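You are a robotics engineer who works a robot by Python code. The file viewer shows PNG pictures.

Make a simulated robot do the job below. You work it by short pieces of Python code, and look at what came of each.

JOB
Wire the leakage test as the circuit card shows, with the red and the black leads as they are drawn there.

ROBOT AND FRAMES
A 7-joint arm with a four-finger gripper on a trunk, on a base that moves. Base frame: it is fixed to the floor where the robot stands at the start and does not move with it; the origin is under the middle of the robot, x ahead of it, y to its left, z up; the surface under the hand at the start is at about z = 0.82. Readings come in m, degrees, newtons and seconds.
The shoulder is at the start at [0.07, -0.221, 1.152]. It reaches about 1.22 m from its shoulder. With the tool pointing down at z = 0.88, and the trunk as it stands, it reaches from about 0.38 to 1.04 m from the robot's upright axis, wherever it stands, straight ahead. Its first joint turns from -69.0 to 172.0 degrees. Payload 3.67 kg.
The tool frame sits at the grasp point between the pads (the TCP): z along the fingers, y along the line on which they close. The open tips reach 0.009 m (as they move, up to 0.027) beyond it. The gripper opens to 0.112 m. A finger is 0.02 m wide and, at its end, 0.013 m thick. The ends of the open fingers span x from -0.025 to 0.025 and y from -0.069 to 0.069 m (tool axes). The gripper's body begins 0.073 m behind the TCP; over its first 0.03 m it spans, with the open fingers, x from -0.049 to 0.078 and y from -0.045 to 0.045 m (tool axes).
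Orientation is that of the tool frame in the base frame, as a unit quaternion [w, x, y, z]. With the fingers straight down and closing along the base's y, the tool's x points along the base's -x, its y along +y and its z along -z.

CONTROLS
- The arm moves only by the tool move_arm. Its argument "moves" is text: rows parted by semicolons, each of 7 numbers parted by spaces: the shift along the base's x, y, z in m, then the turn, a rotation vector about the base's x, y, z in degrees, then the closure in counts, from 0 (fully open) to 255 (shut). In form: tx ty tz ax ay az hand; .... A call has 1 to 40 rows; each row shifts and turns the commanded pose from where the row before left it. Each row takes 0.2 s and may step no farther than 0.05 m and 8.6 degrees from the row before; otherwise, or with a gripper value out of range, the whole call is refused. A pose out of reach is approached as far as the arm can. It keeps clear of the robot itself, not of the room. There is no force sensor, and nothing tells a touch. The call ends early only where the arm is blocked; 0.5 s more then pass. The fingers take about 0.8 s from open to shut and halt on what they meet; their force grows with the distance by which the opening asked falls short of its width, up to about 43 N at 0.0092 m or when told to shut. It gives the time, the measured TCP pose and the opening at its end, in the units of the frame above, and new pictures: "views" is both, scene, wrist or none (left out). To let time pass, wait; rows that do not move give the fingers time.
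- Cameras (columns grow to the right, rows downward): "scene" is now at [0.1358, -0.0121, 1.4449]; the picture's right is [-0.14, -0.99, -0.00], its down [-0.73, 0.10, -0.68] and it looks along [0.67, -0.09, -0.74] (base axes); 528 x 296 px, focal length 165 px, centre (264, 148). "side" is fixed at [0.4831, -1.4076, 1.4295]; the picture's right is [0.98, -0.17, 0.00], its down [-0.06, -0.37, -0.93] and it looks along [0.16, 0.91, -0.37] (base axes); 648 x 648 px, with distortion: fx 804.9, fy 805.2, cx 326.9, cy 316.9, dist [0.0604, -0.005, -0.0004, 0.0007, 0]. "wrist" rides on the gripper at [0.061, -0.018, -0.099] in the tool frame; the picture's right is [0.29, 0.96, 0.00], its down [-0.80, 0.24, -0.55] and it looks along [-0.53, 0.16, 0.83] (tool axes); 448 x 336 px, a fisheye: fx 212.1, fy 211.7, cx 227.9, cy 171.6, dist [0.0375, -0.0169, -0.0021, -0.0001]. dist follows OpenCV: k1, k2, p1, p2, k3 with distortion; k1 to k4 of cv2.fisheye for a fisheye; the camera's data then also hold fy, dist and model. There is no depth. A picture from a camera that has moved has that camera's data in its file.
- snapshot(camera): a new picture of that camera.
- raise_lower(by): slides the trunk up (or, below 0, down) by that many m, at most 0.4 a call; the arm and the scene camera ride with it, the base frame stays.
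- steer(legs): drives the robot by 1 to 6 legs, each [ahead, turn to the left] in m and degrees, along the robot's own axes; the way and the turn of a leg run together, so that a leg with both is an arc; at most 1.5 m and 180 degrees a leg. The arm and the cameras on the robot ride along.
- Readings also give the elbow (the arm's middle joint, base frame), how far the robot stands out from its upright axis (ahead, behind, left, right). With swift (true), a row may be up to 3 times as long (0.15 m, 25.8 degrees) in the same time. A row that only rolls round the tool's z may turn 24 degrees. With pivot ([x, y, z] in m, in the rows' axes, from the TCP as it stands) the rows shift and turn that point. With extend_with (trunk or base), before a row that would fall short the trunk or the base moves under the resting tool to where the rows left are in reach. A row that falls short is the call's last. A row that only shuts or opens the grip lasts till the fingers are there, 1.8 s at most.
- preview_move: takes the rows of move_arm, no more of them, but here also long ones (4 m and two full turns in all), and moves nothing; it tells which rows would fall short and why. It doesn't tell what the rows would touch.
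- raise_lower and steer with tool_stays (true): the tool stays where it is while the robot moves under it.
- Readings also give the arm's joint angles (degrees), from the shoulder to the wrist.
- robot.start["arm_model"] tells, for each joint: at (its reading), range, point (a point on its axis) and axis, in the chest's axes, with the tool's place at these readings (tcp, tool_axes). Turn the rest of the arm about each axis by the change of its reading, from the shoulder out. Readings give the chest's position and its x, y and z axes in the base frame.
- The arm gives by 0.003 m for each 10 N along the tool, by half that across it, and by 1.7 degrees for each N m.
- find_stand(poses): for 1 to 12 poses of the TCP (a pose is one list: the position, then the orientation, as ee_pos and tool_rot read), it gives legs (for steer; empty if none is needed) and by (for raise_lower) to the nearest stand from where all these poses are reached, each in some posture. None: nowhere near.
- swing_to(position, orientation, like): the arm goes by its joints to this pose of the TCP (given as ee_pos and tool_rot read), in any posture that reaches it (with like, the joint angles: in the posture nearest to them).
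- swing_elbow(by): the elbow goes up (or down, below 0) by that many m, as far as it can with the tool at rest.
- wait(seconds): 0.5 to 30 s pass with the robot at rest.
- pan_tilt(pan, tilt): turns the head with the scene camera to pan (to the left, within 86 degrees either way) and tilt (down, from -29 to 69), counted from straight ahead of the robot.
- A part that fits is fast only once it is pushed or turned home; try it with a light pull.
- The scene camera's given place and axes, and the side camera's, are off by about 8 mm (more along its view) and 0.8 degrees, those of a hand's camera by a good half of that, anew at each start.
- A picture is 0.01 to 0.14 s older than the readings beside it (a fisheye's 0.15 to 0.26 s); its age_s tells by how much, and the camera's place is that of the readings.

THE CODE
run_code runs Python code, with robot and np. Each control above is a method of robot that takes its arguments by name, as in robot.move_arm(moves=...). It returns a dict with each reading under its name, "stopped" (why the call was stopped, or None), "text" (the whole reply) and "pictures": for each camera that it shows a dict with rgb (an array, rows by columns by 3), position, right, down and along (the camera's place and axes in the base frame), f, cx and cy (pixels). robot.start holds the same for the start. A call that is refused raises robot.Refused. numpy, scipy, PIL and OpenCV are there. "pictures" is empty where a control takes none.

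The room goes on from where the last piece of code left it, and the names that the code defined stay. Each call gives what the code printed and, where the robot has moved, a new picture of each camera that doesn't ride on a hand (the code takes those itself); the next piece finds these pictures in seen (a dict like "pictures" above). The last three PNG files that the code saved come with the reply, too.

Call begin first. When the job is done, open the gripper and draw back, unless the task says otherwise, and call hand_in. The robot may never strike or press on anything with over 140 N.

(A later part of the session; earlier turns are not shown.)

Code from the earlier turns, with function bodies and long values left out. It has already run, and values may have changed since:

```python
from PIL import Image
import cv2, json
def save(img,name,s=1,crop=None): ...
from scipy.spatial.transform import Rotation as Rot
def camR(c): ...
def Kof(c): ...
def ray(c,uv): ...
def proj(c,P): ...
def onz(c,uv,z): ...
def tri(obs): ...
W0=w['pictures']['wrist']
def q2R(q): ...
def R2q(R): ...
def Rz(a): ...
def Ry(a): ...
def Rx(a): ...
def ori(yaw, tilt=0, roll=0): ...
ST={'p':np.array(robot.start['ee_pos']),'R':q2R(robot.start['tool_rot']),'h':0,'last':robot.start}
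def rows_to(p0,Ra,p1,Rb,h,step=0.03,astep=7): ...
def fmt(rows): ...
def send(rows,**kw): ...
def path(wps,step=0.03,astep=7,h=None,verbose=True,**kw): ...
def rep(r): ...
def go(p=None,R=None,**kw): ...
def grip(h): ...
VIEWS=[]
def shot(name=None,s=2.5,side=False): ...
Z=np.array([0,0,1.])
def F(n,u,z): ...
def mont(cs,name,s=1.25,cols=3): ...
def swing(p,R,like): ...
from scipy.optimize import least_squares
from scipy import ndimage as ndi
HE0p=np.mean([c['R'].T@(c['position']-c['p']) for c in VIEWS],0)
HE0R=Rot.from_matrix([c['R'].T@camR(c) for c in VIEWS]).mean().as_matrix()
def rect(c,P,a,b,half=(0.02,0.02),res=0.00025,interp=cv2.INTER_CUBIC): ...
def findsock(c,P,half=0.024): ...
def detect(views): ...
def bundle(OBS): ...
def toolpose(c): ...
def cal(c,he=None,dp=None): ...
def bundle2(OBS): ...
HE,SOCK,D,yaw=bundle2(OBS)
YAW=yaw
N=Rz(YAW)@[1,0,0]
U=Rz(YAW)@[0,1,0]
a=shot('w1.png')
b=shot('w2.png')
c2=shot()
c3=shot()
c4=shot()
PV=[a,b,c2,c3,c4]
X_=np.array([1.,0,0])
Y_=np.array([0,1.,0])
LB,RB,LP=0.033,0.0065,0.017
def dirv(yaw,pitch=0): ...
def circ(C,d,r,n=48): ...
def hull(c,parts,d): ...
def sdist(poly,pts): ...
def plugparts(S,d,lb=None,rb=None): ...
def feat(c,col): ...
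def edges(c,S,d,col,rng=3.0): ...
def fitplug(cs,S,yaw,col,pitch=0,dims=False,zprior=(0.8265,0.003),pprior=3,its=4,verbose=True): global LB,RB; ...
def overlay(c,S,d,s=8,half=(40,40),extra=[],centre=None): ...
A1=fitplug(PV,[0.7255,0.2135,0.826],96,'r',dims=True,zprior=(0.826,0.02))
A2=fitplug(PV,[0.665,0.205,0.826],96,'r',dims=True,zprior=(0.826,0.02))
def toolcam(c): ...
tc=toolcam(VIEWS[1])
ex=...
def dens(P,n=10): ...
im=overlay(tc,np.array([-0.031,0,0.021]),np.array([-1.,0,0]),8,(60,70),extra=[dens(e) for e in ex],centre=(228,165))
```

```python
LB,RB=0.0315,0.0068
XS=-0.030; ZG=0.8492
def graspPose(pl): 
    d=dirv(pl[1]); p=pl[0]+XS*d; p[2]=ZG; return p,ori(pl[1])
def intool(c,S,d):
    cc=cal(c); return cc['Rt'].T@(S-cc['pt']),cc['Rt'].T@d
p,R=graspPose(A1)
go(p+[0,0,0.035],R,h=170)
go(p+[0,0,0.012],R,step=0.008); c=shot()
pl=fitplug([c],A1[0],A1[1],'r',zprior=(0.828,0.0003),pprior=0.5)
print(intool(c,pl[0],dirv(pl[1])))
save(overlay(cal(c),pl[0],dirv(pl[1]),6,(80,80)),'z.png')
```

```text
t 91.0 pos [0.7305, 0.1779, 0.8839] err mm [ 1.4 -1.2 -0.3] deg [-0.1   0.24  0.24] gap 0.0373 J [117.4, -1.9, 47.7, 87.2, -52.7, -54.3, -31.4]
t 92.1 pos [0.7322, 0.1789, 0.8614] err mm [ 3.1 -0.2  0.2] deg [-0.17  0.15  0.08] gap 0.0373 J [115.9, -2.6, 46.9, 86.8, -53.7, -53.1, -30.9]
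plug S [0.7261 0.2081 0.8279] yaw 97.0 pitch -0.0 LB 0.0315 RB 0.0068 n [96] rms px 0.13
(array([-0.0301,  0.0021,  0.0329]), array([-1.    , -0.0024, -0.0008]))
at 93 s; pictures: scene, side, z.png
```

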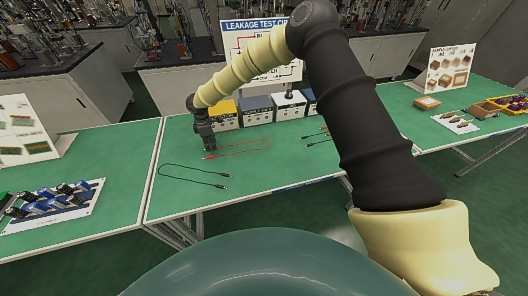

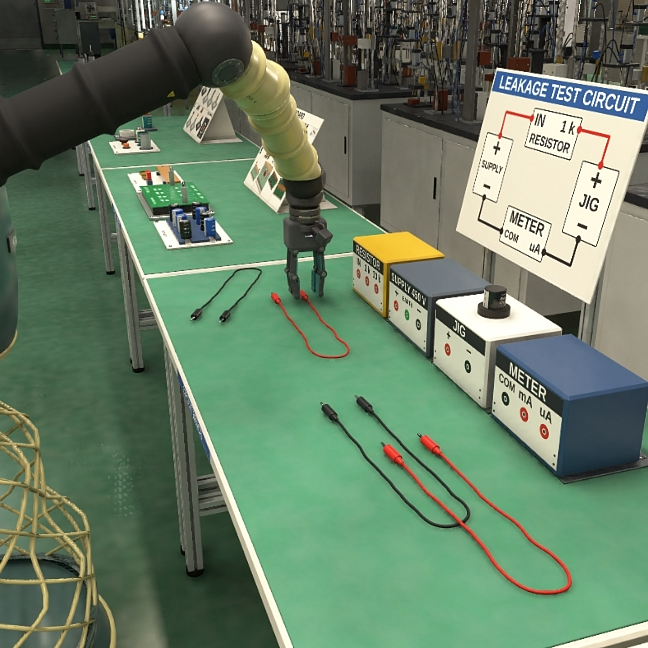

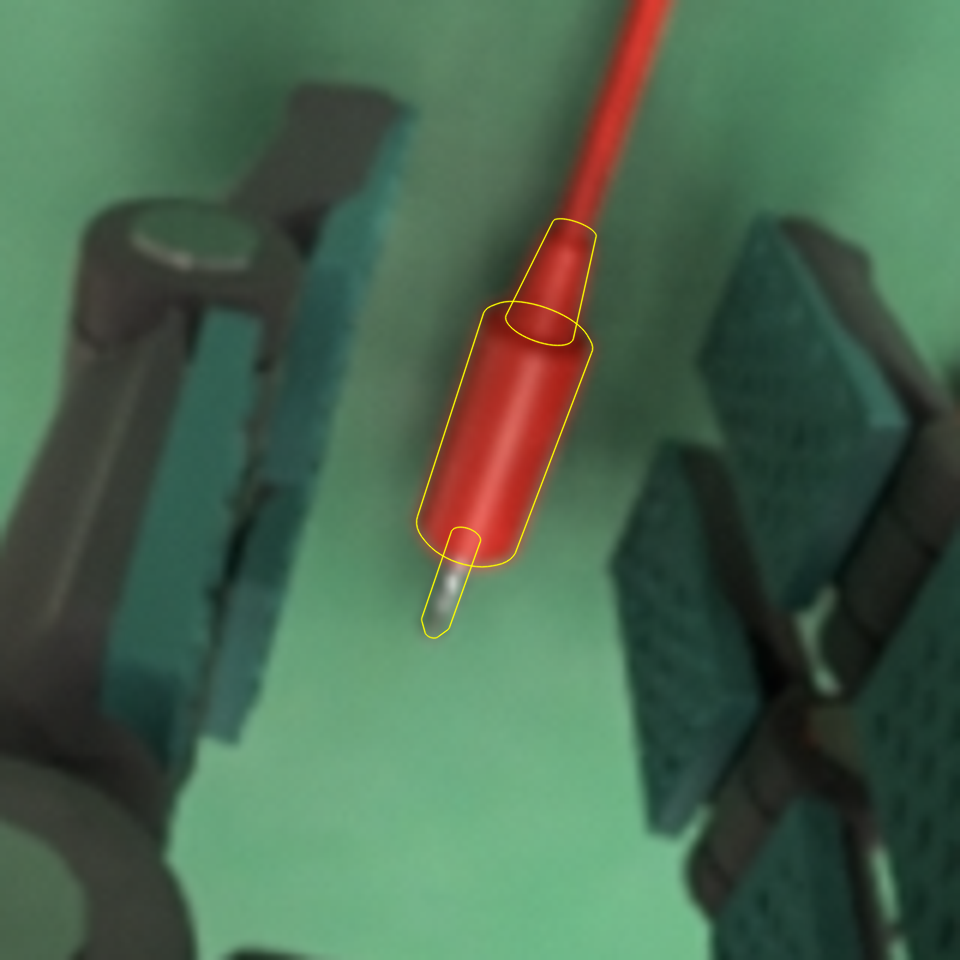

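```python
go(ST['p']+ST['R']@[0,0.0021,0]+[0,0,-0.012],step=0.005); c=shot()
pl=fitplug([c],pl[0],pl[1],'r',zprior=(0.828,0.0003),pprior=0.5)
G0=intool(c,pl[0],dirv(pl[1])); print(G0, cal(c)['pt'])
im1=overlay(cal(c),pl[0],dirv(pl[1]),5,(60,70),centre=(228,165))
r=send([[0,0,0,0,0,0,h] for h in (190,205,215,225,235,245,255,255)]); ST['h']=255; rep(r)
c=shot(side=True); print(cal(c)['pt'])
im2=overlay(toolcam(c),G0[0]*[1,0,1],np.array([-1.,0,0]),5,(60,70),centre=(228,165))
mont([im1,im2],'z.png',1,2)
```

```text
t 93.7 pos [0.7297, 0.1792, 0.8506] err mm [2.7 0.4 1.4] deg [-0.17  0.15  0.08] gap 0.0373 J [115.4, -2.9, 46.3, 87.1, -54.0, -52.0, -30.4]
plug S [0.7257 0.2095 0.828 ] yaw 97.2 pitch 0.0 LB 0.0315 RB 0.0068 n [100] rms px 0.15
(array([-0.0308, -0.0008,  0.0221]), array([-1.    ,  0.0004, -0.0009])) [0.7288 0.1789 0.8501]
t 96.2 pos [0.7297, 0.1792, 0.8504] err mm [2.7 0.4 1.2] deg [-0.1   0.24  0.08] gap 0.0138 J [115.4, -2.9, 46.3, 87.1, -54.0, -52.0, -30.5]
[0.7289 0.1786 0.8499]
at 97 s; pictures: scene, side, z.png
```

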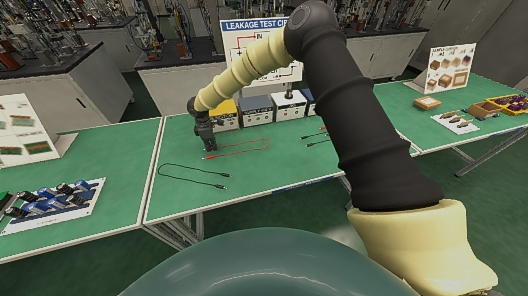

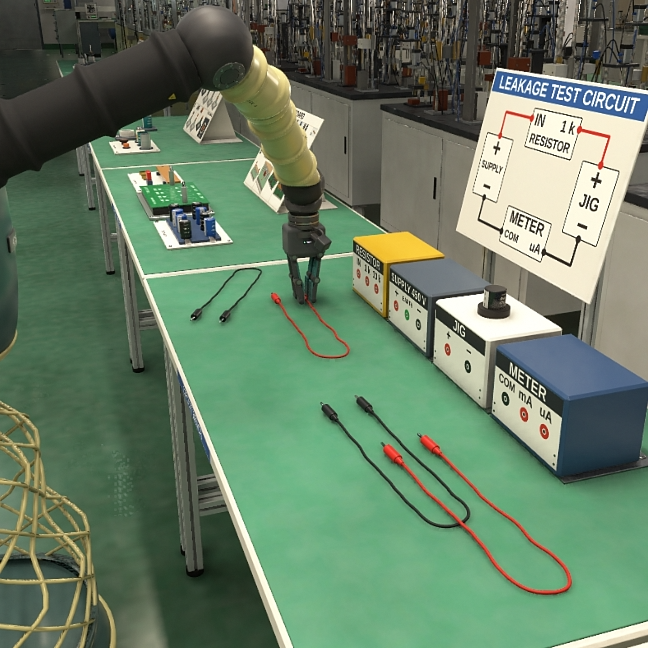

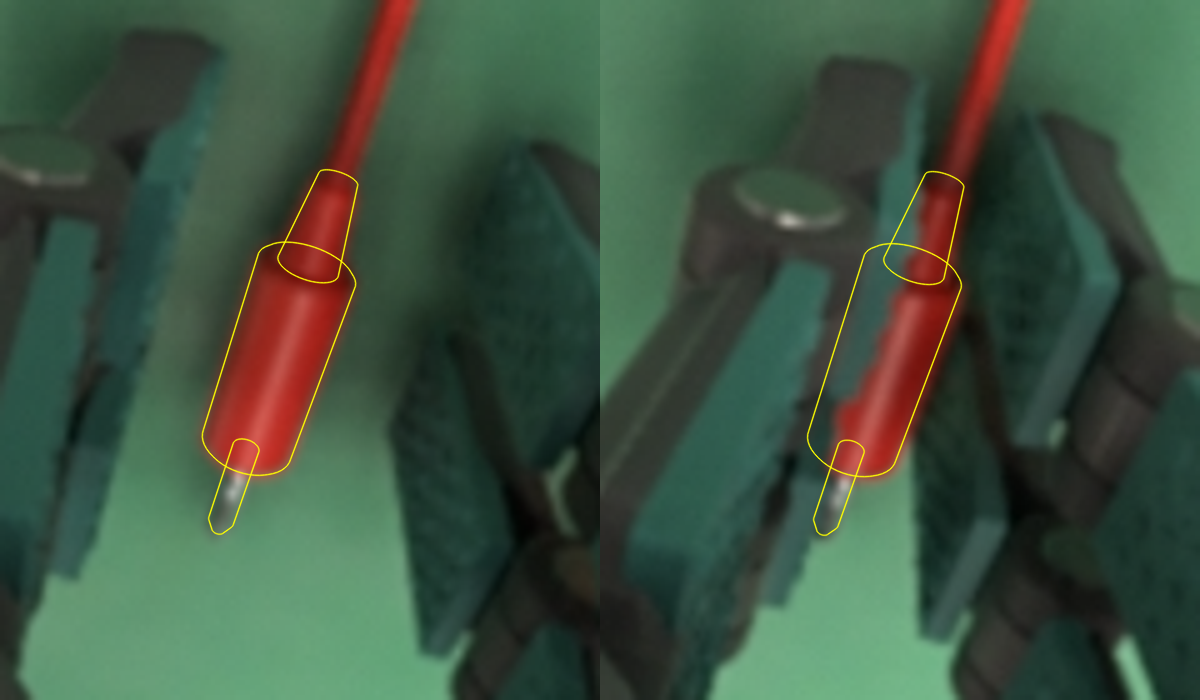

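```python
SH=np.array([-0.0308,0.0004,0.022]); DH=np.array([-1.,0,0])
def tcpfor(k,n,R=None,off=(0,0)):
    # pin tip n metres inside the face (negative: in front)
    R=ori(YAW) if R is None else R
    return SOCK[k]+n*N+off[0]*U+off[1]*Z-R@(SH+LP*DH)
go(ST['p']+[0,0,0.05],step=0.012)
c=shot(); im1=overlay(toolcam(c),SH,DH,5,(60,70),centre=(228,165))
go(tcpfor('RIN',-0.04),ori(YAW),step=0.02)
go(tcpfor('RIN',-0.025),step=0.008)
c=shot('w.png',side=True); cc=cal(c)
tocirc=lambda cc,P,r: (circ(P,N,r)-cc['pt'])@cc['Rt']
im2=overlay(toolcam(c),SH,DH,5,(60,70),centre=(228,165),extra=[tocirc(cc,SOCK['RIN'],0.0101),tocirc(cc,SOCK['RIN'],0.002)])
mont([im1,im2],'z.png',1,2)
```

```text
t 98.2 pos [0.7283, 0.18, 0.8979] err mm [ 1.3  1.2 -1.3] deg [-0.1   0.24  0.08] gap 0.0138 J [118.5, -1.8, 48.3, 87.5, -51.9, -55.1, -31.5]
t 101.6 pos [0.7566, 0.1601, 0.8951] err mm [-0.4  0.9 -1.8] deg [-0.14  0.33 -0.45] gap 0.0138 J [125.6, -10.3, 33.2, 84.8, -29.2, -47.2, 41.1]
t 102.7 pos [0.773, 0.1625, 0.8978] err mm [1.2 1.2 0.9] deg [ 0.    0.   -0.34] gap 0.0138 J [124.5, -10.3, 33.0, 82.4, -29.1, -48.2, 40.0]
at 103 s; pictures: scene, side, w.png, z.png
```

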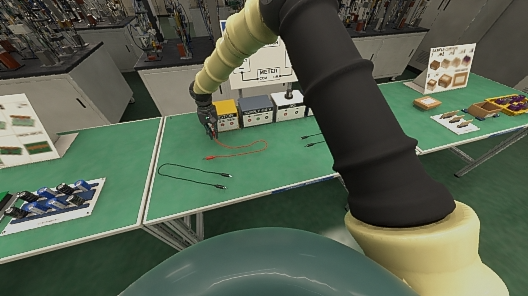

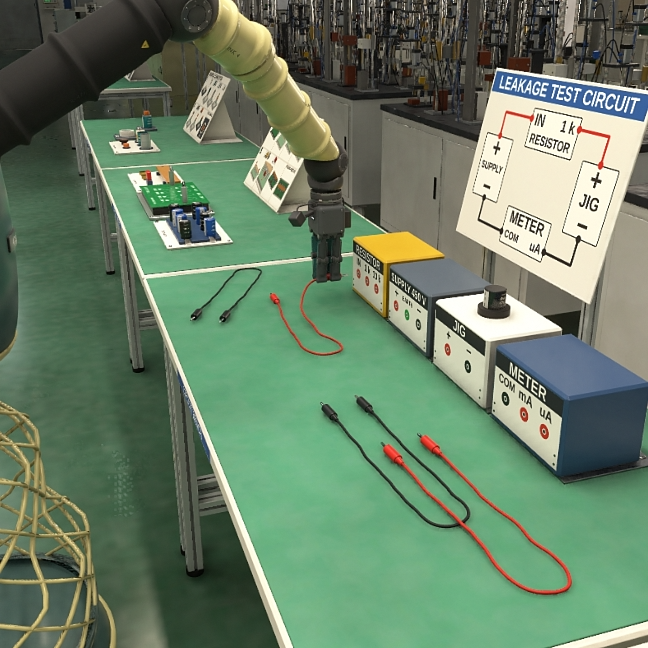

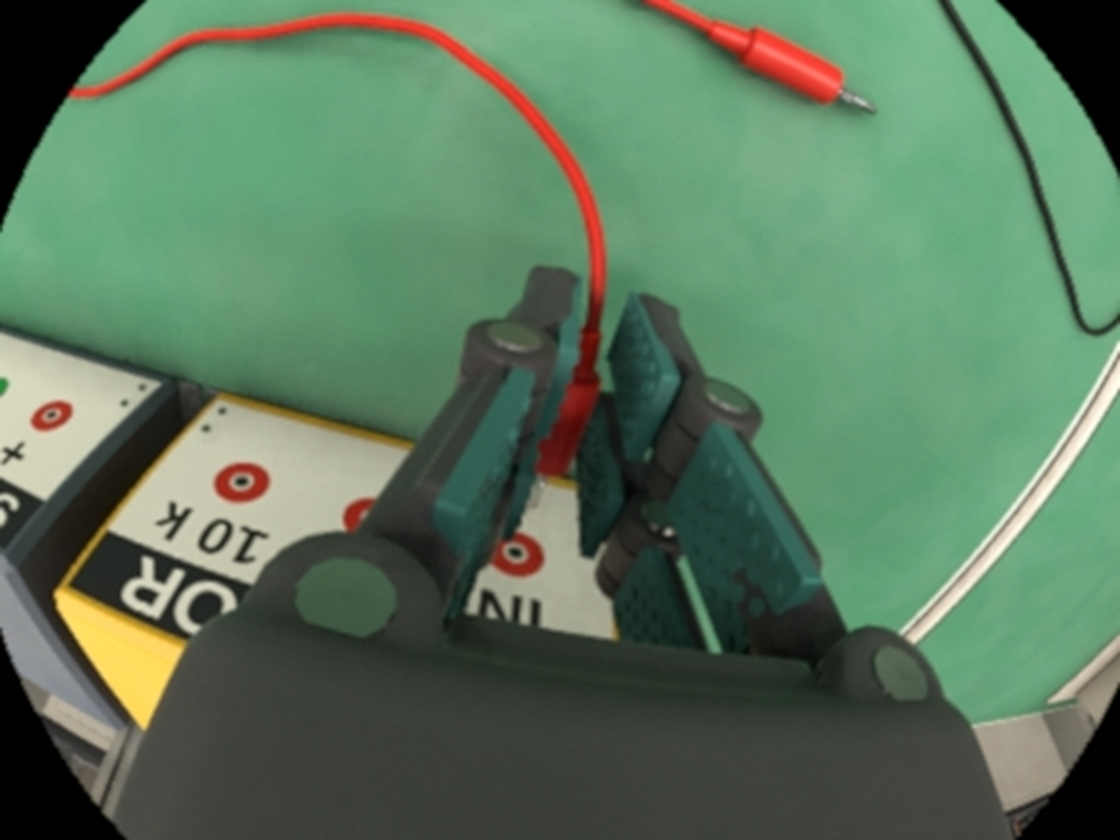

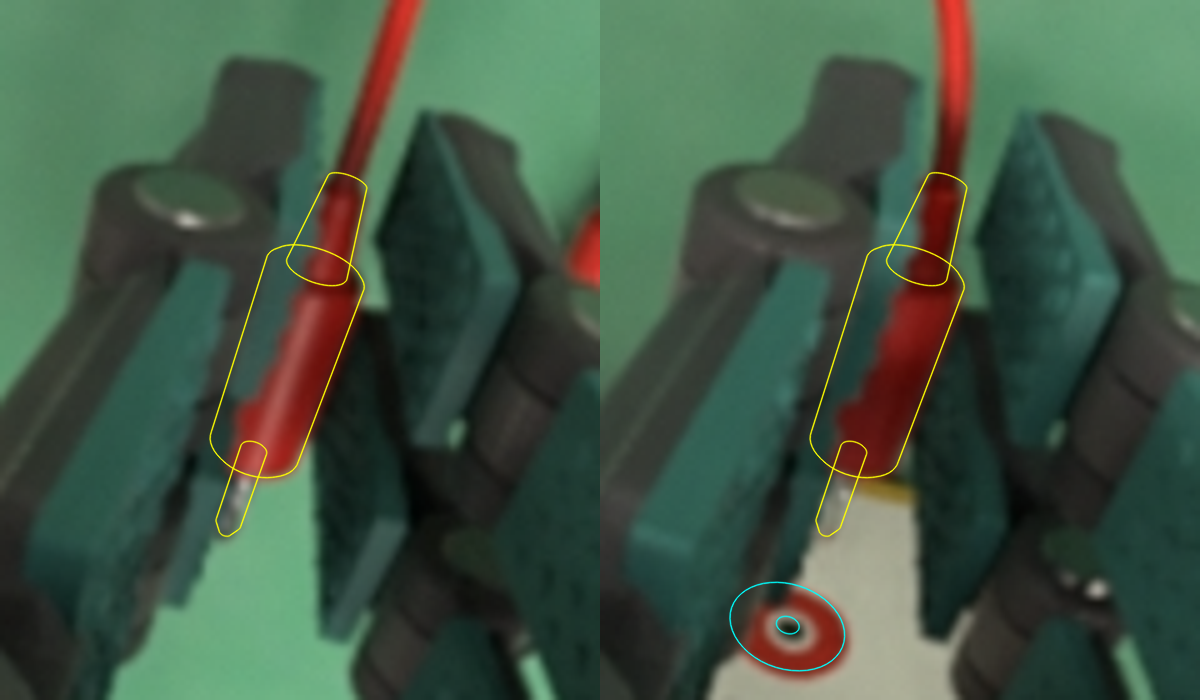

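```python
COL=dict(RIN='r',R1k='r',R10k='r',Sp='r',SE='g',Sm='k',Jp='r',Jm='k',COM='k',mA='r',uA='r')
RR=0.0101
def ringedges(cc,k,rng):
    P=SOCK[k]; uv=proj(cc,P)[0]
    if not(10<uv[0]<438 and 10<uv[1]<290) or np.linalg.norm(P-cc['position'])>0.3: return np.zeros((0,2))
    t=np.linspace(0,2*np.pi,48,endpoint=False); o=np.arange(RR-rng,RR+rng,0.0001)
    E=np.cos(t)[:,None]*U+np.sin(t)[:,None]*Z
    Q=P+E[:,None]*o[None,:,None]; uv=proj(cc,Q.reshape(-1,3)).reshape(48,-1,2)
    f=cc['rgb'].astype(float); V=np.stack([ndi.map_coordinates(f[...,j],[uv[...,1],uv[...,0]],order=3,prefilter=False,mode='nearest') for j in range(3)],-1)
    out=[]
    for j in range(48):
        v=V[j]; g=v[:,2]; d=np.gradient(g); i=d.argmax()
        if i<12 or i>len(o)-13: continue
        a=v[max(0,i-20)]; b=v[min(len(o)-1,i+20)]
        if b[2]<80 or abs(b[0]-b[1])>22 or b[1]-b[2]>35 or b[2]-a[2]<45: continue
        if COL[k]=='r' and a[0]-a[1]<40: continue
        if COL[k]=='g' and a[1]-a[0]<35: continue
        if COL[k]=='k' and (a.max()>75 or a[1]-a[0]>16): continue
        w=np.clip(d-0.5*d[i],0,None)*(abs(o-o[i])<0.002); rr=(w*o).sum()/w.sum()
        out.append(proj(cc,P+E[j]*rr)[0])
    return np.array(out).reshape(-1,2)
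def localize(c,skip=(),verbose=True):
    dp=np.zeros(6); dr=0
    for it,rng in enumerate((0.0045,0.0035,0.003)):
        cc=cal(c,dp=dp); E={k:ringedges(cc,k,rng) for k in SOCK if k not in skip}; E={k:e for k,e in E.items() if len(e)>=10}
        def res(x):
            cc=cal(c,dp=x[:6]); out=[]
            for k,e in E.items():
                d=ray(cc,e); Q=cc['position']+d*(((SOCK[k]-cc['position'])@N)/(d@N))[:,None]
                out.append((np.linalg.norm(Q-SOCK[k],axis=1)-RR-x[6])/0.0003*(0.16/np.linalg.norm(SOCK[k]-cc['position']))**2)
            return np.concatenate(out+[x[:3]/0.0007,x[3:6]/np.radians(0.08),[x[6]/0.0002]])
        s=least_squares(res,np.r_[dp,dr],loss='soft_l1',x_scale=0.001); dp=s.x[:6]; dr=s.x[6]
    c['dp']=dp; B=np.array([N,U,Z]); cov=np.linalg.inv(s.jac.T@s.jac)[:3,:3]
    if verbose: print('loc',{k:len(e) for k,e in E.items()},'dp nuz',(B@dp[:3]*1000).round(2),'sd',(np.sqrt(np.diag(B@cov@B.T))*1000).round(2),'rms',s.fun[:-7].std().round(2) if E else None,'dr %.2f'%(dr*1000))
    return cal(c)
def status(k,name=None,side=False,skip=()):
    c=shot(side=side); cc=localize(c,skip)
    tip=cc['pt']+cc['Rt']@(SH+LP*DH); B=np.array([N,U,Z]); e=B@(tip-SOCK[k]); d=B@cc['Rt']@DH
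    cm=B@(ST['p']+ST['R']@(SH+LP*DH)-SOCK[k])
    print('tip nuz mm',(e*1000).round(2),'cmd',(cm*1000).round(2),'axis yaw/pitch',np.degrees(d[1:]).round(2),'gap',c['gap'])
    c['ov']=overlay(toolcam(c),SH,DH,6,(36,56),centre=(224,180),extra=[tocirc(cc,SOCK[k],RR),tocirc(cc,SOCK[k],0.002)])
    if name: save(c['ov'],name)
    return e,c
e,c=status('RIN'); ims=[c['ov']]
for n in(-0.010,-0.004):
    go(ST['p']+(n-e[0])*N-e[1]*U-e[2]*Z,step=0.005,verbose=False); e,c=status('RIN'); ims.append(c['ov'])
mont(ims,'z.png',1,3)
```

```text
loc {'RIN': 31, 'R1k': 16, 'R10k': 48, 'Sp': 30} dp nuz [-0.14 -0.61 -1.12] sd [0.19 0.12 0.22] rms 0.22 dr 0.02
tip nuz mm [-23.69   0.25  -0.49] cmd [-25.  -0.   0.] axis yaw/pitch [-0.18  0.01] gap 0.0138
loc {'RIN': 25, 'R1k': 26, 'R10k': 48, 'Sp': 28} dp nuz [ 0.21  0.18 -0.12] sd [0.17 0.1  0.2 ] rms 0.22 dr 0.03
tip nuz mm [-11.29  -0.05   0.22] cmd [-11.31  -0.25   0.49] axis yaw/pitch [-0.21  0.03] gap 0.0138
loc {'RIN': 24, 'R1k': 30, 'R10k': 48, 'Sp': 23} dp nuz [ 0.07 -0.27  0.14] sd [0.17 0.1  0.19] rms 0.26 dr 0.05
tip nuz mm [-3.78 -0.22 -0.28] cmd [-4.01 -0.2   0.27] axis yaw/pitch [-0.2 -0. ] gap 0.0138
at 106 s; pictures: scene, side, z.png
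```

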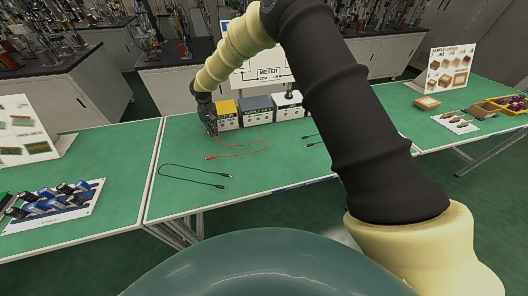

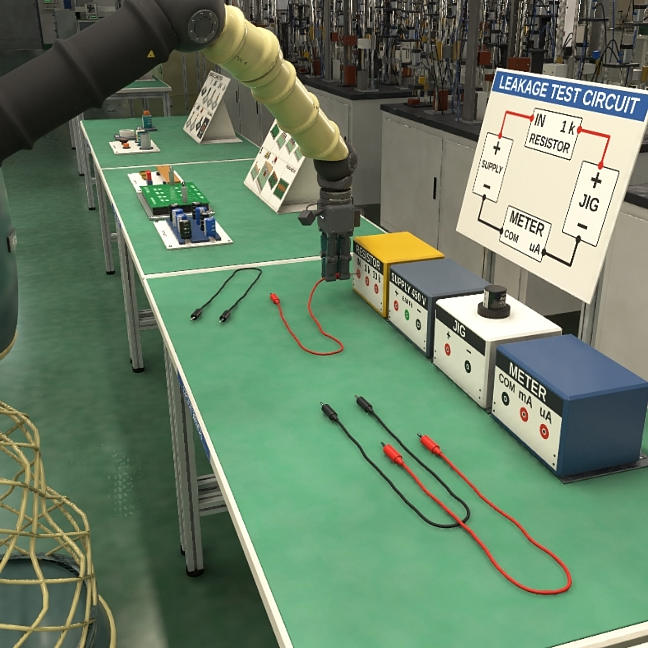

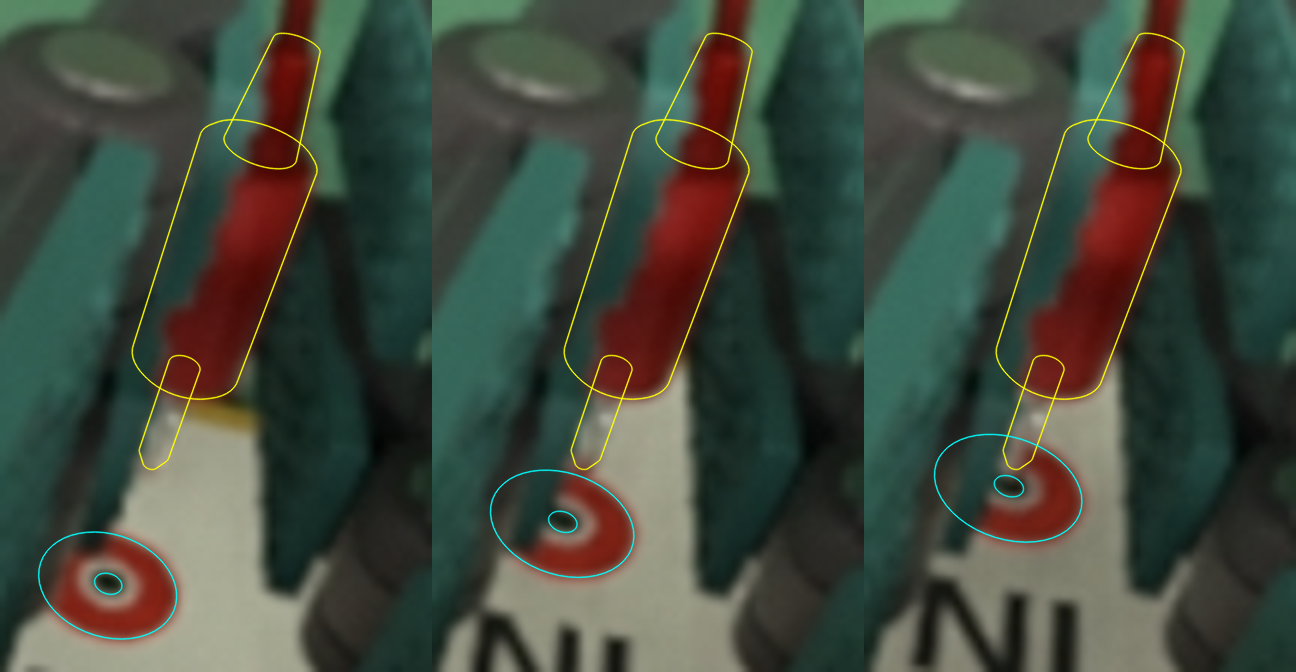

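```python
ims=[]
go(ST['p']-e[1]*U-e[2]*Z+0.003*N,verbose=False); e,c=status('RIN')
for i in range(3):
    go(ST['p']+0.003*N,step=0.0015,verbose=False); e,c=status('RIN'); ims.append(c['ov'])
    lag=(ST['p']+ST['R']@(SH+LP*DH)-SOCK['RIN'])@N-e[0]
    if lag>0.004: break
mont(ims,'z.png',1,3)
```

```text
loc {'RIN': 16, 'R1k': 32, 'R10k': 48, 'Sp': 34} dp nuz [ 0.52 -0.12  0.08] sd [0.16 0.09 0.2 ] rms 0.28 dr 0.05
tip nuz mm [-0.38 -0.17 -0.62] cmd [-1.01  0.02  0.55] axis yaw/pitch [-0.2   0.01] gap 0.0138
loc {'RIN': 22, 'R1k': 35, 'R10k': 46, 'Sp': 29} dp nuz [-0.4  -0.47 -0.49] sd [0.16 0.09 0.19] rms 0.34 dr 0.07
tip nuz mm [ 2.94  0.11 -0.6 ] cmd [1.99 0.02 0.55] axis yaw/pitch [-0.2  -0.13] gap 0.0138
loc {'RIN': 11, 'R1k': 36, 'R10k': 48, 'Sp': 31} dp nuz [-0.27 -0.   -0.27] sd [0.15 0.09 0.2 ] rms 0.32 dr 0.05
tip nuz mm [ 4.73  0.1  -0.68] cmd [4.99 0.02 0.55] axis yaw/pitch [-0.23 -0.26] gap 0.0138
loc {'R1k': 38, 'R10k': 48, 'Sp': 31} dp nuz [-0.32 -0.04 -0.35] sd [0.22 0.11 0.27] rms 0.26 dr 0.06
tip nuz mm [ 8.02  0.24 -0.5 ] cmd [7.99 0.02 0.55] axis yaw/pitch [-0.3  -0.18] gap 0.0138
at 112 s; pictures: scene, side, z.png
```

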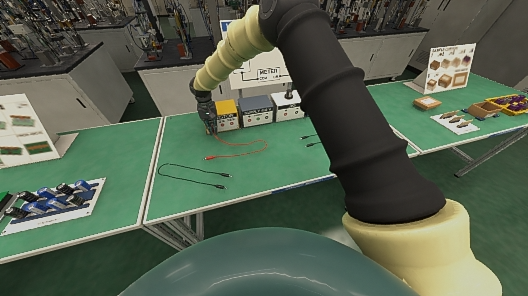

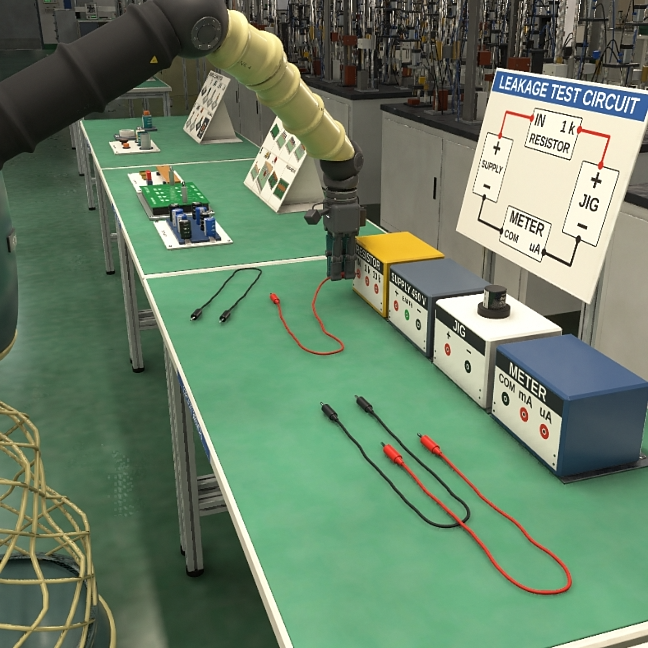

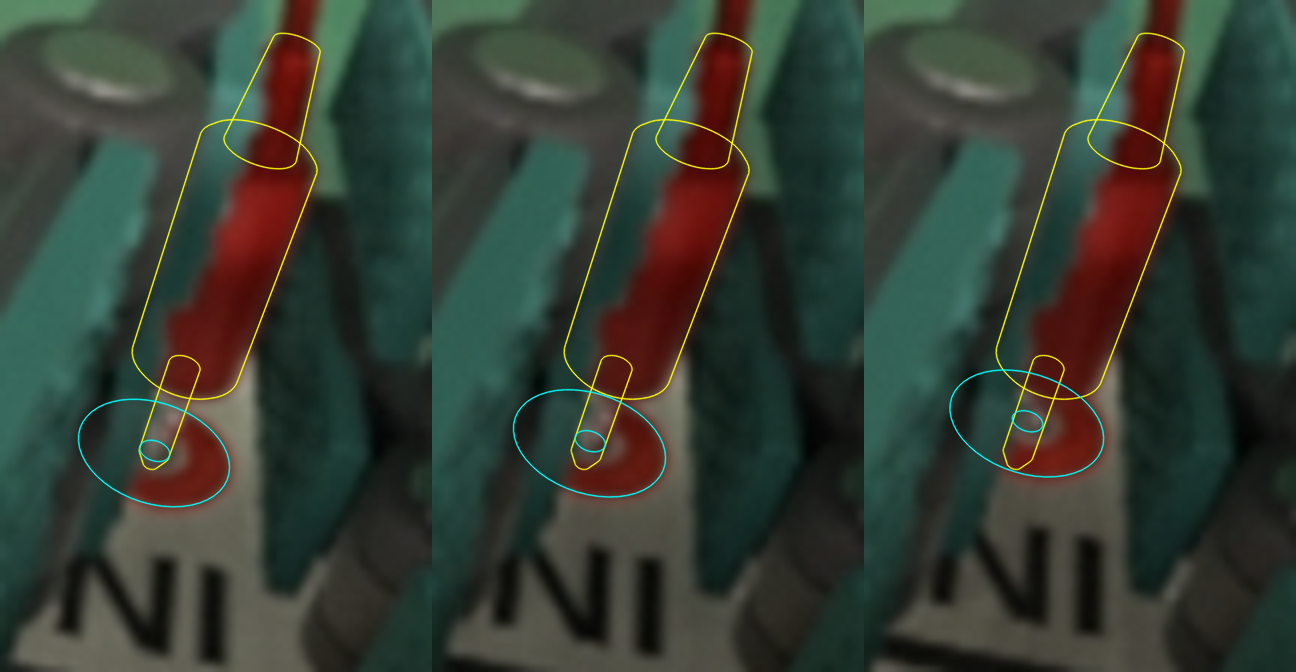

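```python
ims=[]
for i in range(6):
    go(ST['p']+0.0025*N,step=0.00125,verbose=False); e,c=status('RIN'); ims.append(c['ov'])
    lag=(ST['p']+ST['R']@(SH+LP*DH)-SOCK['RIN'])@N-e[0]
    if lag>0.004: break
mont(ims,'z.png',0.8,3)
```

```text
loc {'R1k': 41, 'R10k': 42, 'Sp': 29} dp nuz [-0.07  0.4   0.8 ] sd [0.24 0.1  0.28] rms 0.24 dr 0.05
tip nuz mm [10.28  0.25 -0.46] cmd [10.49  0.02  0.55] axis yaw/pitch [-0.27 -0.24] gap 0.0138
loc {'R1k': 43, 'R10k': 43, 'Sp': 27} dp nuz [ 0.18 -0.04  0.23] sd [0.2  0.1  0.25] rms 0.29 dr 0.09
tip nuz mm [11.21  0.32 -0.2 ] cmd [12.99  0.02  0.55] axis yaw/pitch [-0.15 -0.4 ] gap 0.0138
loc {'R1k': 45, 'R10k': 45, 'Sp': 27} dp nuz [-0.17 -0.5   0.1 ] sd [0.2  0.09 0.25] rms 0.26 dr 0.08
tip nuz mm [12.71  0.28 -0.34] cmd [15.49  0.02  0.55] axis yaw/pitch [-0.24 -0.48] gap 0.0138
loc {'R1k': 48, 'R10k': 45, 'Sp': 30} dp nuz [ 0.26  0.23 -0.09] sd [0.2  0.08 0.25] rms 0.29 dr 0.08
tip nuz mm [16.76  0.22 -0.4 ] cmd [17.99  0.02  0.55] axis yaw/pitch [-0.19 -0.38] gap 0.0138
loc {'R1k': 47, 'R10k': 45, 'Sp': 30} dp nuz [ 0.37  0.11 -0.46] sd [0.19 0.08 0.25] rms 0.27 dr 0.09
tip nuz mm [16.85  0.22 -0.42] cmd [20.49  0.02  0.55] axis yaw/pitch [-0.26 -0.55] gap 0.0138
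loc {'R1k': 48, 'R10k': 39, 'Sp': 30} dp nuz [ 0.16 -0.62 -0.26] sd [0.2  0.08 0.26] rms 0.24 dr 0.11
tip nuz mm [16.63  0.34 -0.12] cmd [22.99  0.02  0.55] axis yaw/pitch [-0.27 -0.71] gap 0.0138
at 119 s; pictures: scene, side, z.png
```

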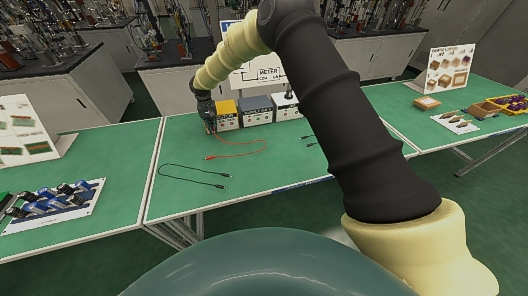

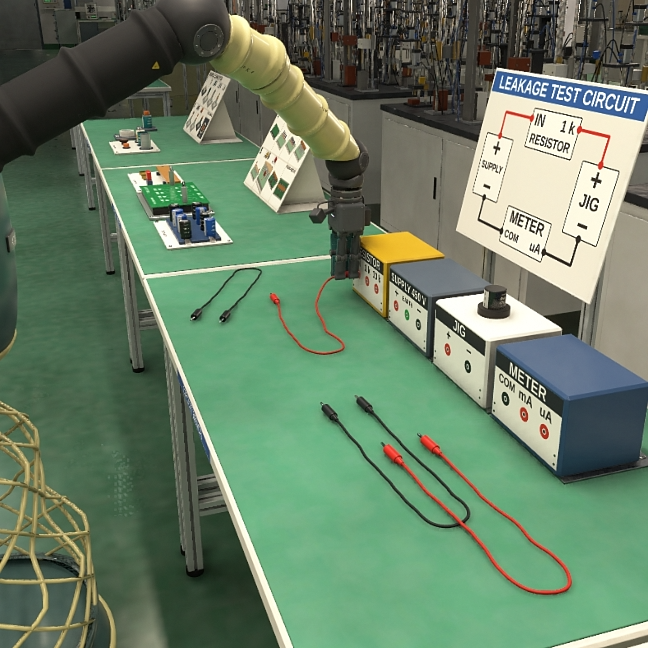

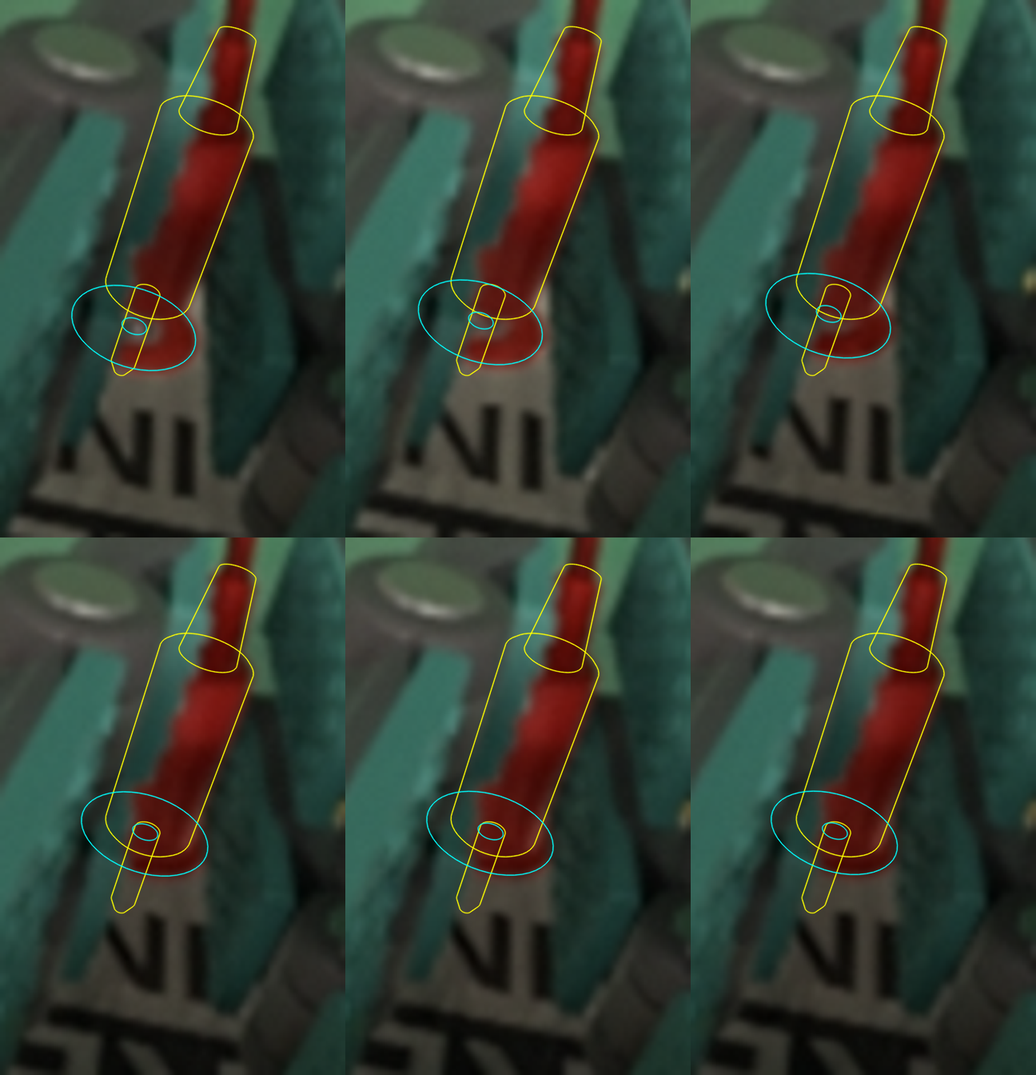

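```python
def cmdn(k): return (ST['p']+ST['R']@(SH+LP*DH)-SOCK[k])@N
def ton(k,n,step=0.002): go(ST['p']+(n-cmdn(k))*N,step=step,verbose=False)
ton('RIN',0.0145); status('RIN')
ton('RIN',0.020); status('RIN')
ton('RIN',0.017); 
r=send([[0,0,0,0,0,0,h] for h in (235,220,205,190,185)]); ST['h']=185; rep(r)
c=shot(); cc=localize(c); im1=overlay(cc,SOCK['RIN'],N,6,(50,60))
go(ST['p']+[0,0,0.035],step=0.01); go(ST['p']-0.02*N+[0,0,0.03],step=0.015)
c=shot(side=True); cc=localize(c); im2=overlay(cc,SOCK['RIN'],N,6,(50,60))
mont([im1,im2],'z.png',1,2)
```

```text
loc {'R1k': 48, 'R10k': 46, 'Sp': 30} dp nuz [ 0.43  0.07 -0.12] sd [0.21 0.08 0.26] rms 0.25 dr 0.10
tip nuz mm [16.86  0.22 -0.49] cmd [14.5   0.02  0.55] axis yaw/pitch [-0.21 -0.03] gap 0.0138
loc {'R1k': 46, 'R10k': 41, 'Sp': 27} dp nuz [ 0.01  0.09 -0.48] sd [0.19 0.08 0.25] rms 0.24 dr 0.08
tip nuz mm [16.88  0.23 -0.45] cmd [20.    0.02  0.55] axis yaw/pitch [-0.31 -0.56] gap 0.0138
t 124.6 pos [0.8154, 0.168, 0.8989] err mm [2.  0.6 1.4] deg [-0.02  0.23  0.13] gap 0.0306 J [120.8, -10.7, 33.2, 74.3, -29.2, -52.8, 37.1]
loc {'R1k': 27, 'R10k': 41, 'Sp': 26} dp nuz [-0.15 -0.2  -0.53] sd [0.24 0.13 0.29] rms 0.32 dr 0.07
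t 126.4 pos [0.8135, 0.1688, 0.9325] err mm [0.1 1.4 0. ] deg [-0.02  0.23  0.13] gap 0.0304 J [123.0, -9.9, 34.5, 74.6, -28.9, -55.0, 37.0]
t 127.4 pos [0.7922, 0.1643, 0.9619] err mm [-1.4 -0.2 -0.6] deg [-0.02  0.23  0.01] gap 0.0304 J [126.7, -9.0, 35.2, 78.5, -28.0, -54.9, 37.7]
loc {'RIN': 24, 'R10k': 28, 'Sp': 24} dp nuz [0.84 0.26 0.33] sd [0.24 0.18 0.32] rms 0.38 dr -0.00
at 128 s; pictures: scene, side, z.png
```

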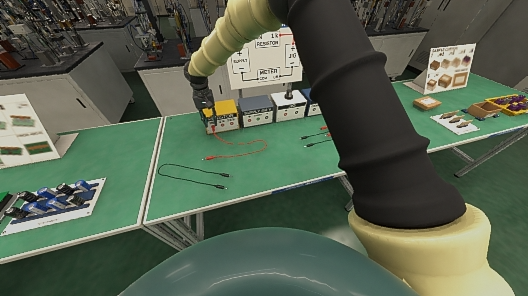

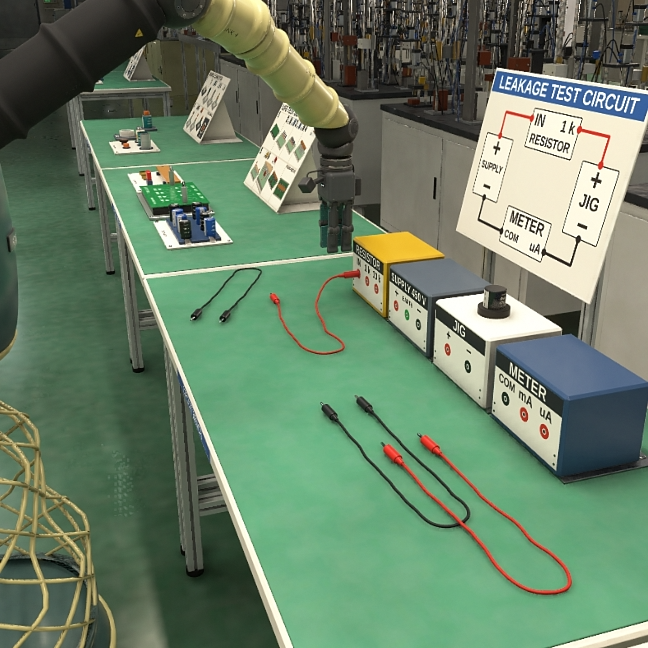

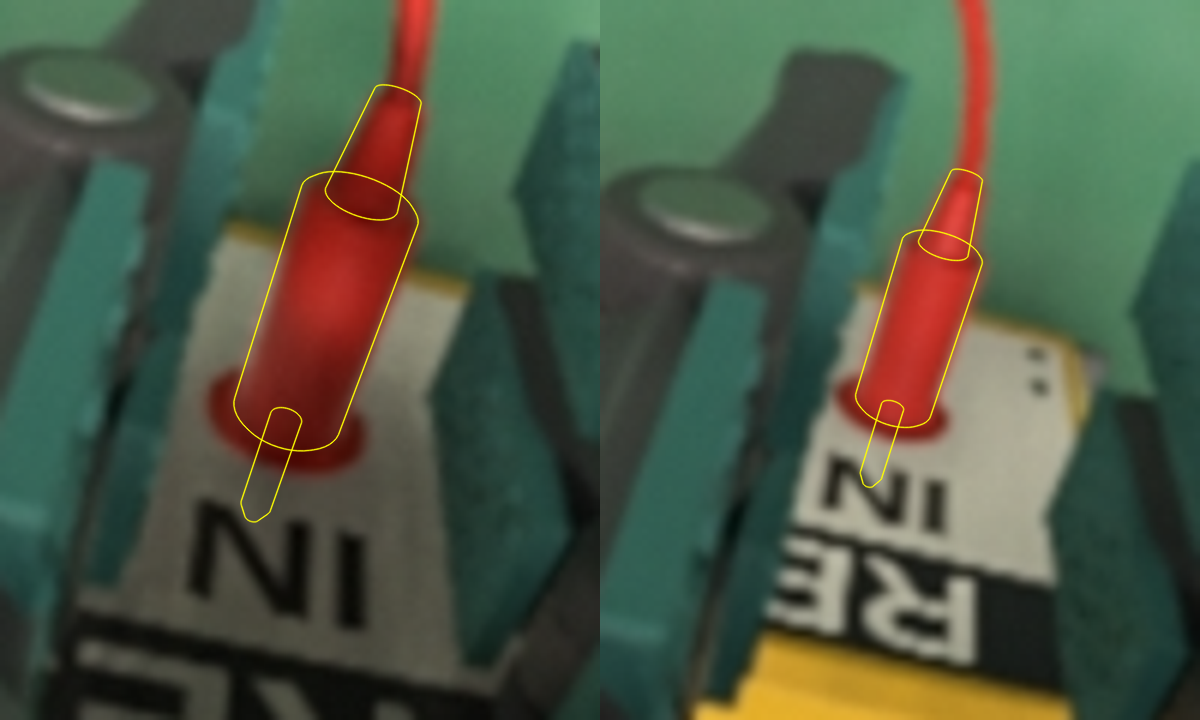

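```python
ZP=0.828
def hover(pl,col,h=170):
    p,R=graspPose(pl)
    go([p[0],p[1],max(ST['p'][2],0.92)],R,h=h,verbose=False)
    go(p+[0,0,0.035],R,verbose=False); c=shot()
    pl=fitplug([c],pl[0],pl[1],col,zprior=(ZP,0.0003),pprior=0.5,its=5)
    p,R=graspPose(pl)
    go(p+[0,0,0.012],R,step=0.008); c=shot()
    pl=fitplug([c],pl[0],pl[1],col,zprior=(ZP,0.0003),pprior=0.5)
    g=intool(c,pl[0],dirv(pl[1])); print('in tool',g)
    return pl,g,c
def take(pl,g,col):
    global SH
    go(ST['p']+ST['R']@[g[0][0]-XS,g[0][1]*0.8,g[0][2]-0.0212],step=0.005,verbose=False); c=shot()
    pl=fitplug([c],pl[0],pl[1],col,zprior=(ZP,0.0003),pprior=0.5)
    G0=intool(c,pl[0],dirv(pl[1])); print('in tool',G0, cal(c)['pt'])
    im1=overlay(cal(c),pl[0],dirv(pl[1]),6,(36,56),centre=(224,170))
    r=send([[0,0,0,0,0,0,h] for h in (190,205,215,225,235,245,255,255)]); ST['h']=255; rep(r)
    SH=np.array([G0[0][0],0.0004,G0[0][2]])
    c=shot(); im2=overlay(toolcam(c),SH,DH,6,(36,56),centre=(224,170))
    go(ST['p']+[0,0,0.05],step=0.012)
    c=shot(); im3=overlay(toolcam(c),SH,DH,6,(36,56),centre=(224,170))
    mont([im1,im2,im3],'z.png',1,3)
pl,g,c=hover(A2,'r'); save(c['rgb'],'w.png',2)
assert abs(g[0][1])<0.004 and abs(g[0][0]-XS)<0.004
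take(pl,g,'r')
```

```text
plug S [0.6634 0.2006 0.8279] yaw 97.5 pitch -0.0 LB 0.0315 RB 0.0068 n [87] rms px 0.18
t 133.4 pos [0.6685, 0.1723, 0.8622] err mm [1.1 1.5 1. ] deg [ 0.08  0.09 -0.32] gap 0.0371 J [119.6, -1.9, 46.8, 96.9, -56.2, -48.5, -23.6]
plug S [0.6638 0.2008 0.8279] yaw 97.5 pitch -0.0 LB 0.0315 RB 0.0068 n [96] rms px 0.17
in tool (array([-0.0289,  0.0007,  0.034 ]), array([-1.    ,  0.0007,  0.0001]))
plug S [0.6627 0.2    0.8279] yaw 97.4 pitch -0.0 LB 0.0315 RB 0.0067 n [102] rms px 0.14
in tool (array([-0.0299, -0.0002,  0.0211]), array([-1.    , -0.0002, -0.0003])) [0.6662 0.1704 0.849 ]
t 137.8 pos [0.6661, 0.1699, 0.8492] err mm [-0.9  0.3  0.8] deg [ 0.08  0.09 -0.32] gap 0.0134 J [118.9, -2.3, 46.0, 96.9, -56.6, -47.4, -23.4]
t 139.9 pos [0.6681, 0.1707, 0.8989] err mm [1.1 1.1 0.5] deg [ 0.08  0.09 -0.32] gap 0.0134 J [121.9, -0.5, 48.5, 97.3, -54.4, -50.9, -24.9]
at 140 s; pictures: scene, side, w.png, z.png
```

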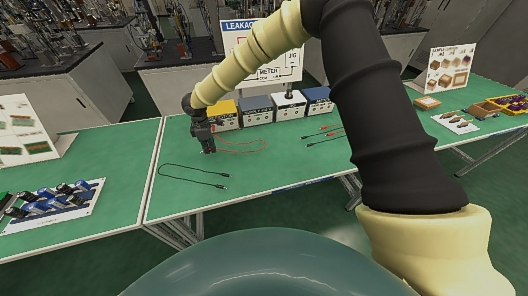

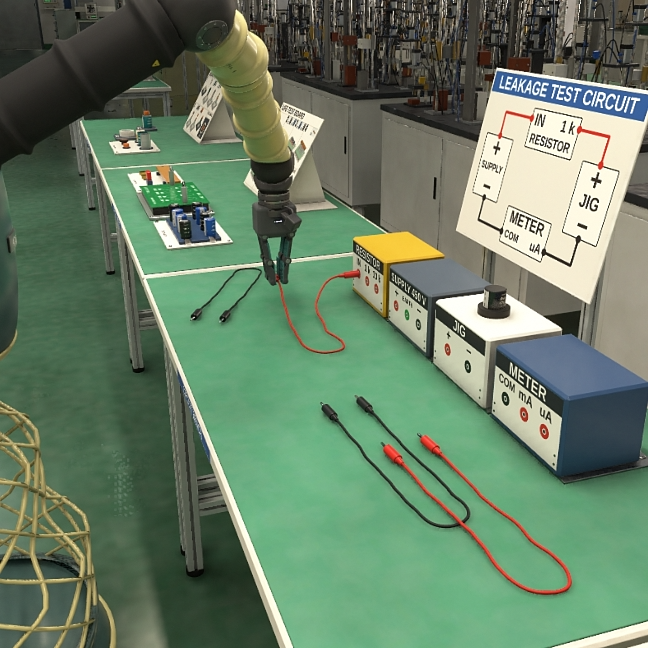

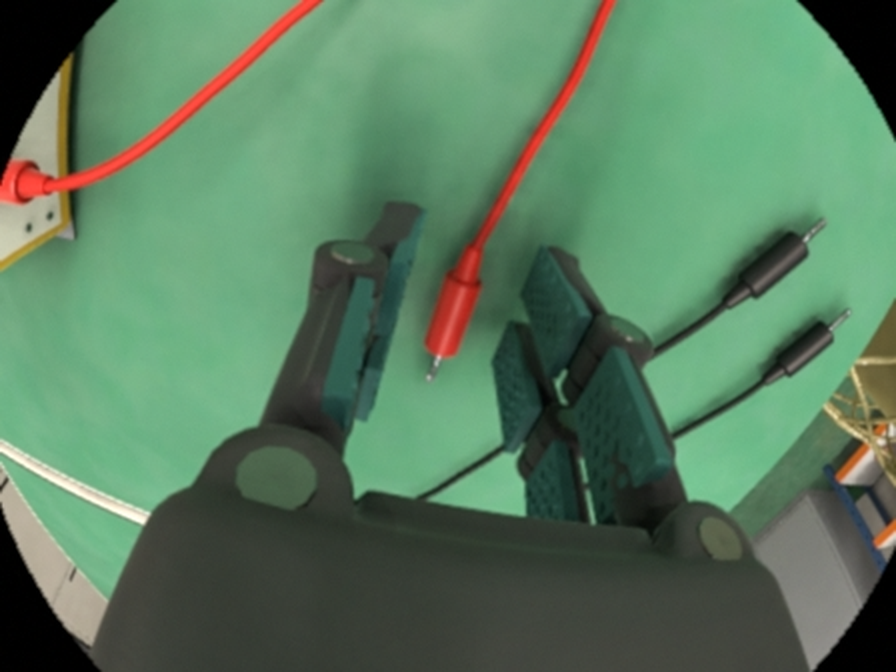

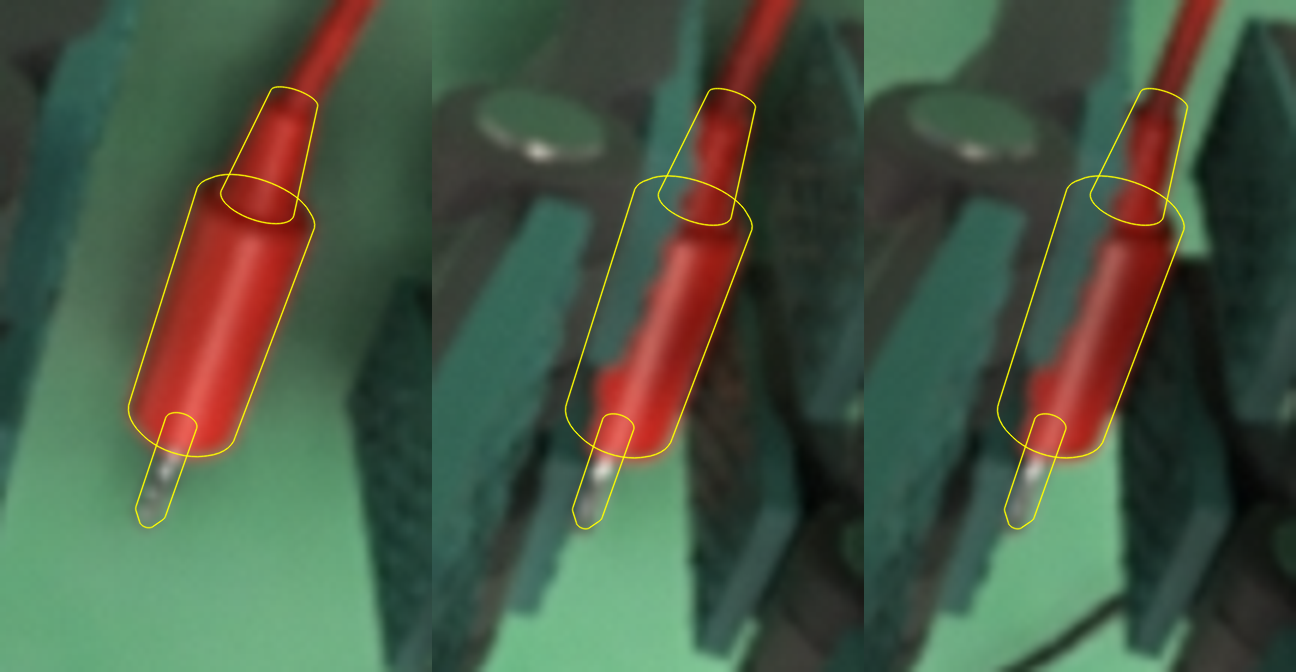

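```python
def align(k,ns=(-0.022,-0.010,-0.004)):
    ims=[]
    go(tcpfor(k,-0.03),ori(YAW),step=0.02,verbose=False)
    e,c=status(k); save(c['rgb'],'w.png',2)
    for n in ns:
        go(ST['p']+(n-e[0])*N-0.8*e[1]*U-0.8*e[2]*Z,step=0.005,verbose=False); e,c=status(k); ims.append(c['ov'])
    mont(ims,'z.png',1,3); return e
path([([0.66,0.12,0.95],ori(70)),([0.68,-0.03,0.96],ori(YAW)),(tcpfor('Sp',-0.045)+[0,0,0.03],ori(YAW))],step=0.02)
e=align('Sp')
```

```text
t 145.3 pos [0.7829, -0.0382, 0.9254] err mm [ 1.3  1.1 -0.7] deg [ 0.1   0.24 -0.1 ] gap 0.0134 J [129.9, 5.5, 27.0, 93.9, -34.1, -45.8, 31.4]
loc {'RIN': 17, 'Sp': 31, 'SE': 13, 'Sm': 48, 'Jp': 24} dp nuz [ 0.14  0.22 -0.51] sd [0.12 0.12 0.16] rms 0.22 dr 0.02
tip nuz mm [-27.89   1.29  -1.35] cmd [-30.  -0.   0.] axis yaw/pitch [-0.12 -0.12] gap 0.0134
loc {'RIN': 23, 'R1k': 19, 'Sp': 31, 'SE': 16, 'Sm': 48, 'Jp': 30} dp nuz [-0.24  0.11  0.4 ] sd [0.1  0.11 0.14] rms 0.29 dr 0.01
tip nuz mm [-23.43  -0.54  -0.3 ] cmd [-24.11  -1.03   1.08] axis yaw/pitch [-0.1  -0.08] gap 0.0134
loc {'RIN': 23, 'R1k': 25, 'Sp': 24, 'SE': 27, 'Sm': 48} dp nuz [ 0.58 -0.09 -1.07] sd [0.1  0.12 0.14] rms 0.26 dr 0.03
tip nuz mm [-10.46   0.04   0.62] cmd [-10.69  -0.6    1.32] axis yaw/pitch [-0.09 -0.1 ] gap 0.0134
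loc {'RIN': 20, 'R1k': 22, 'Sp': 23, 'SE': 32, 'Sm': 48} dp nuz [ 0.33  0.02 -0.74] sd [0.1  0.11 0.13] rms 0.4 dr 0.08
tip nuz mm [-3.07  0.31 -0.34] cmd [-4.22 -0.63  0.83] axis yaw/pitch [-0.09 -0.08] gap 0.0134
at 151 s; pictures: scene, side, w.png, z.png
```

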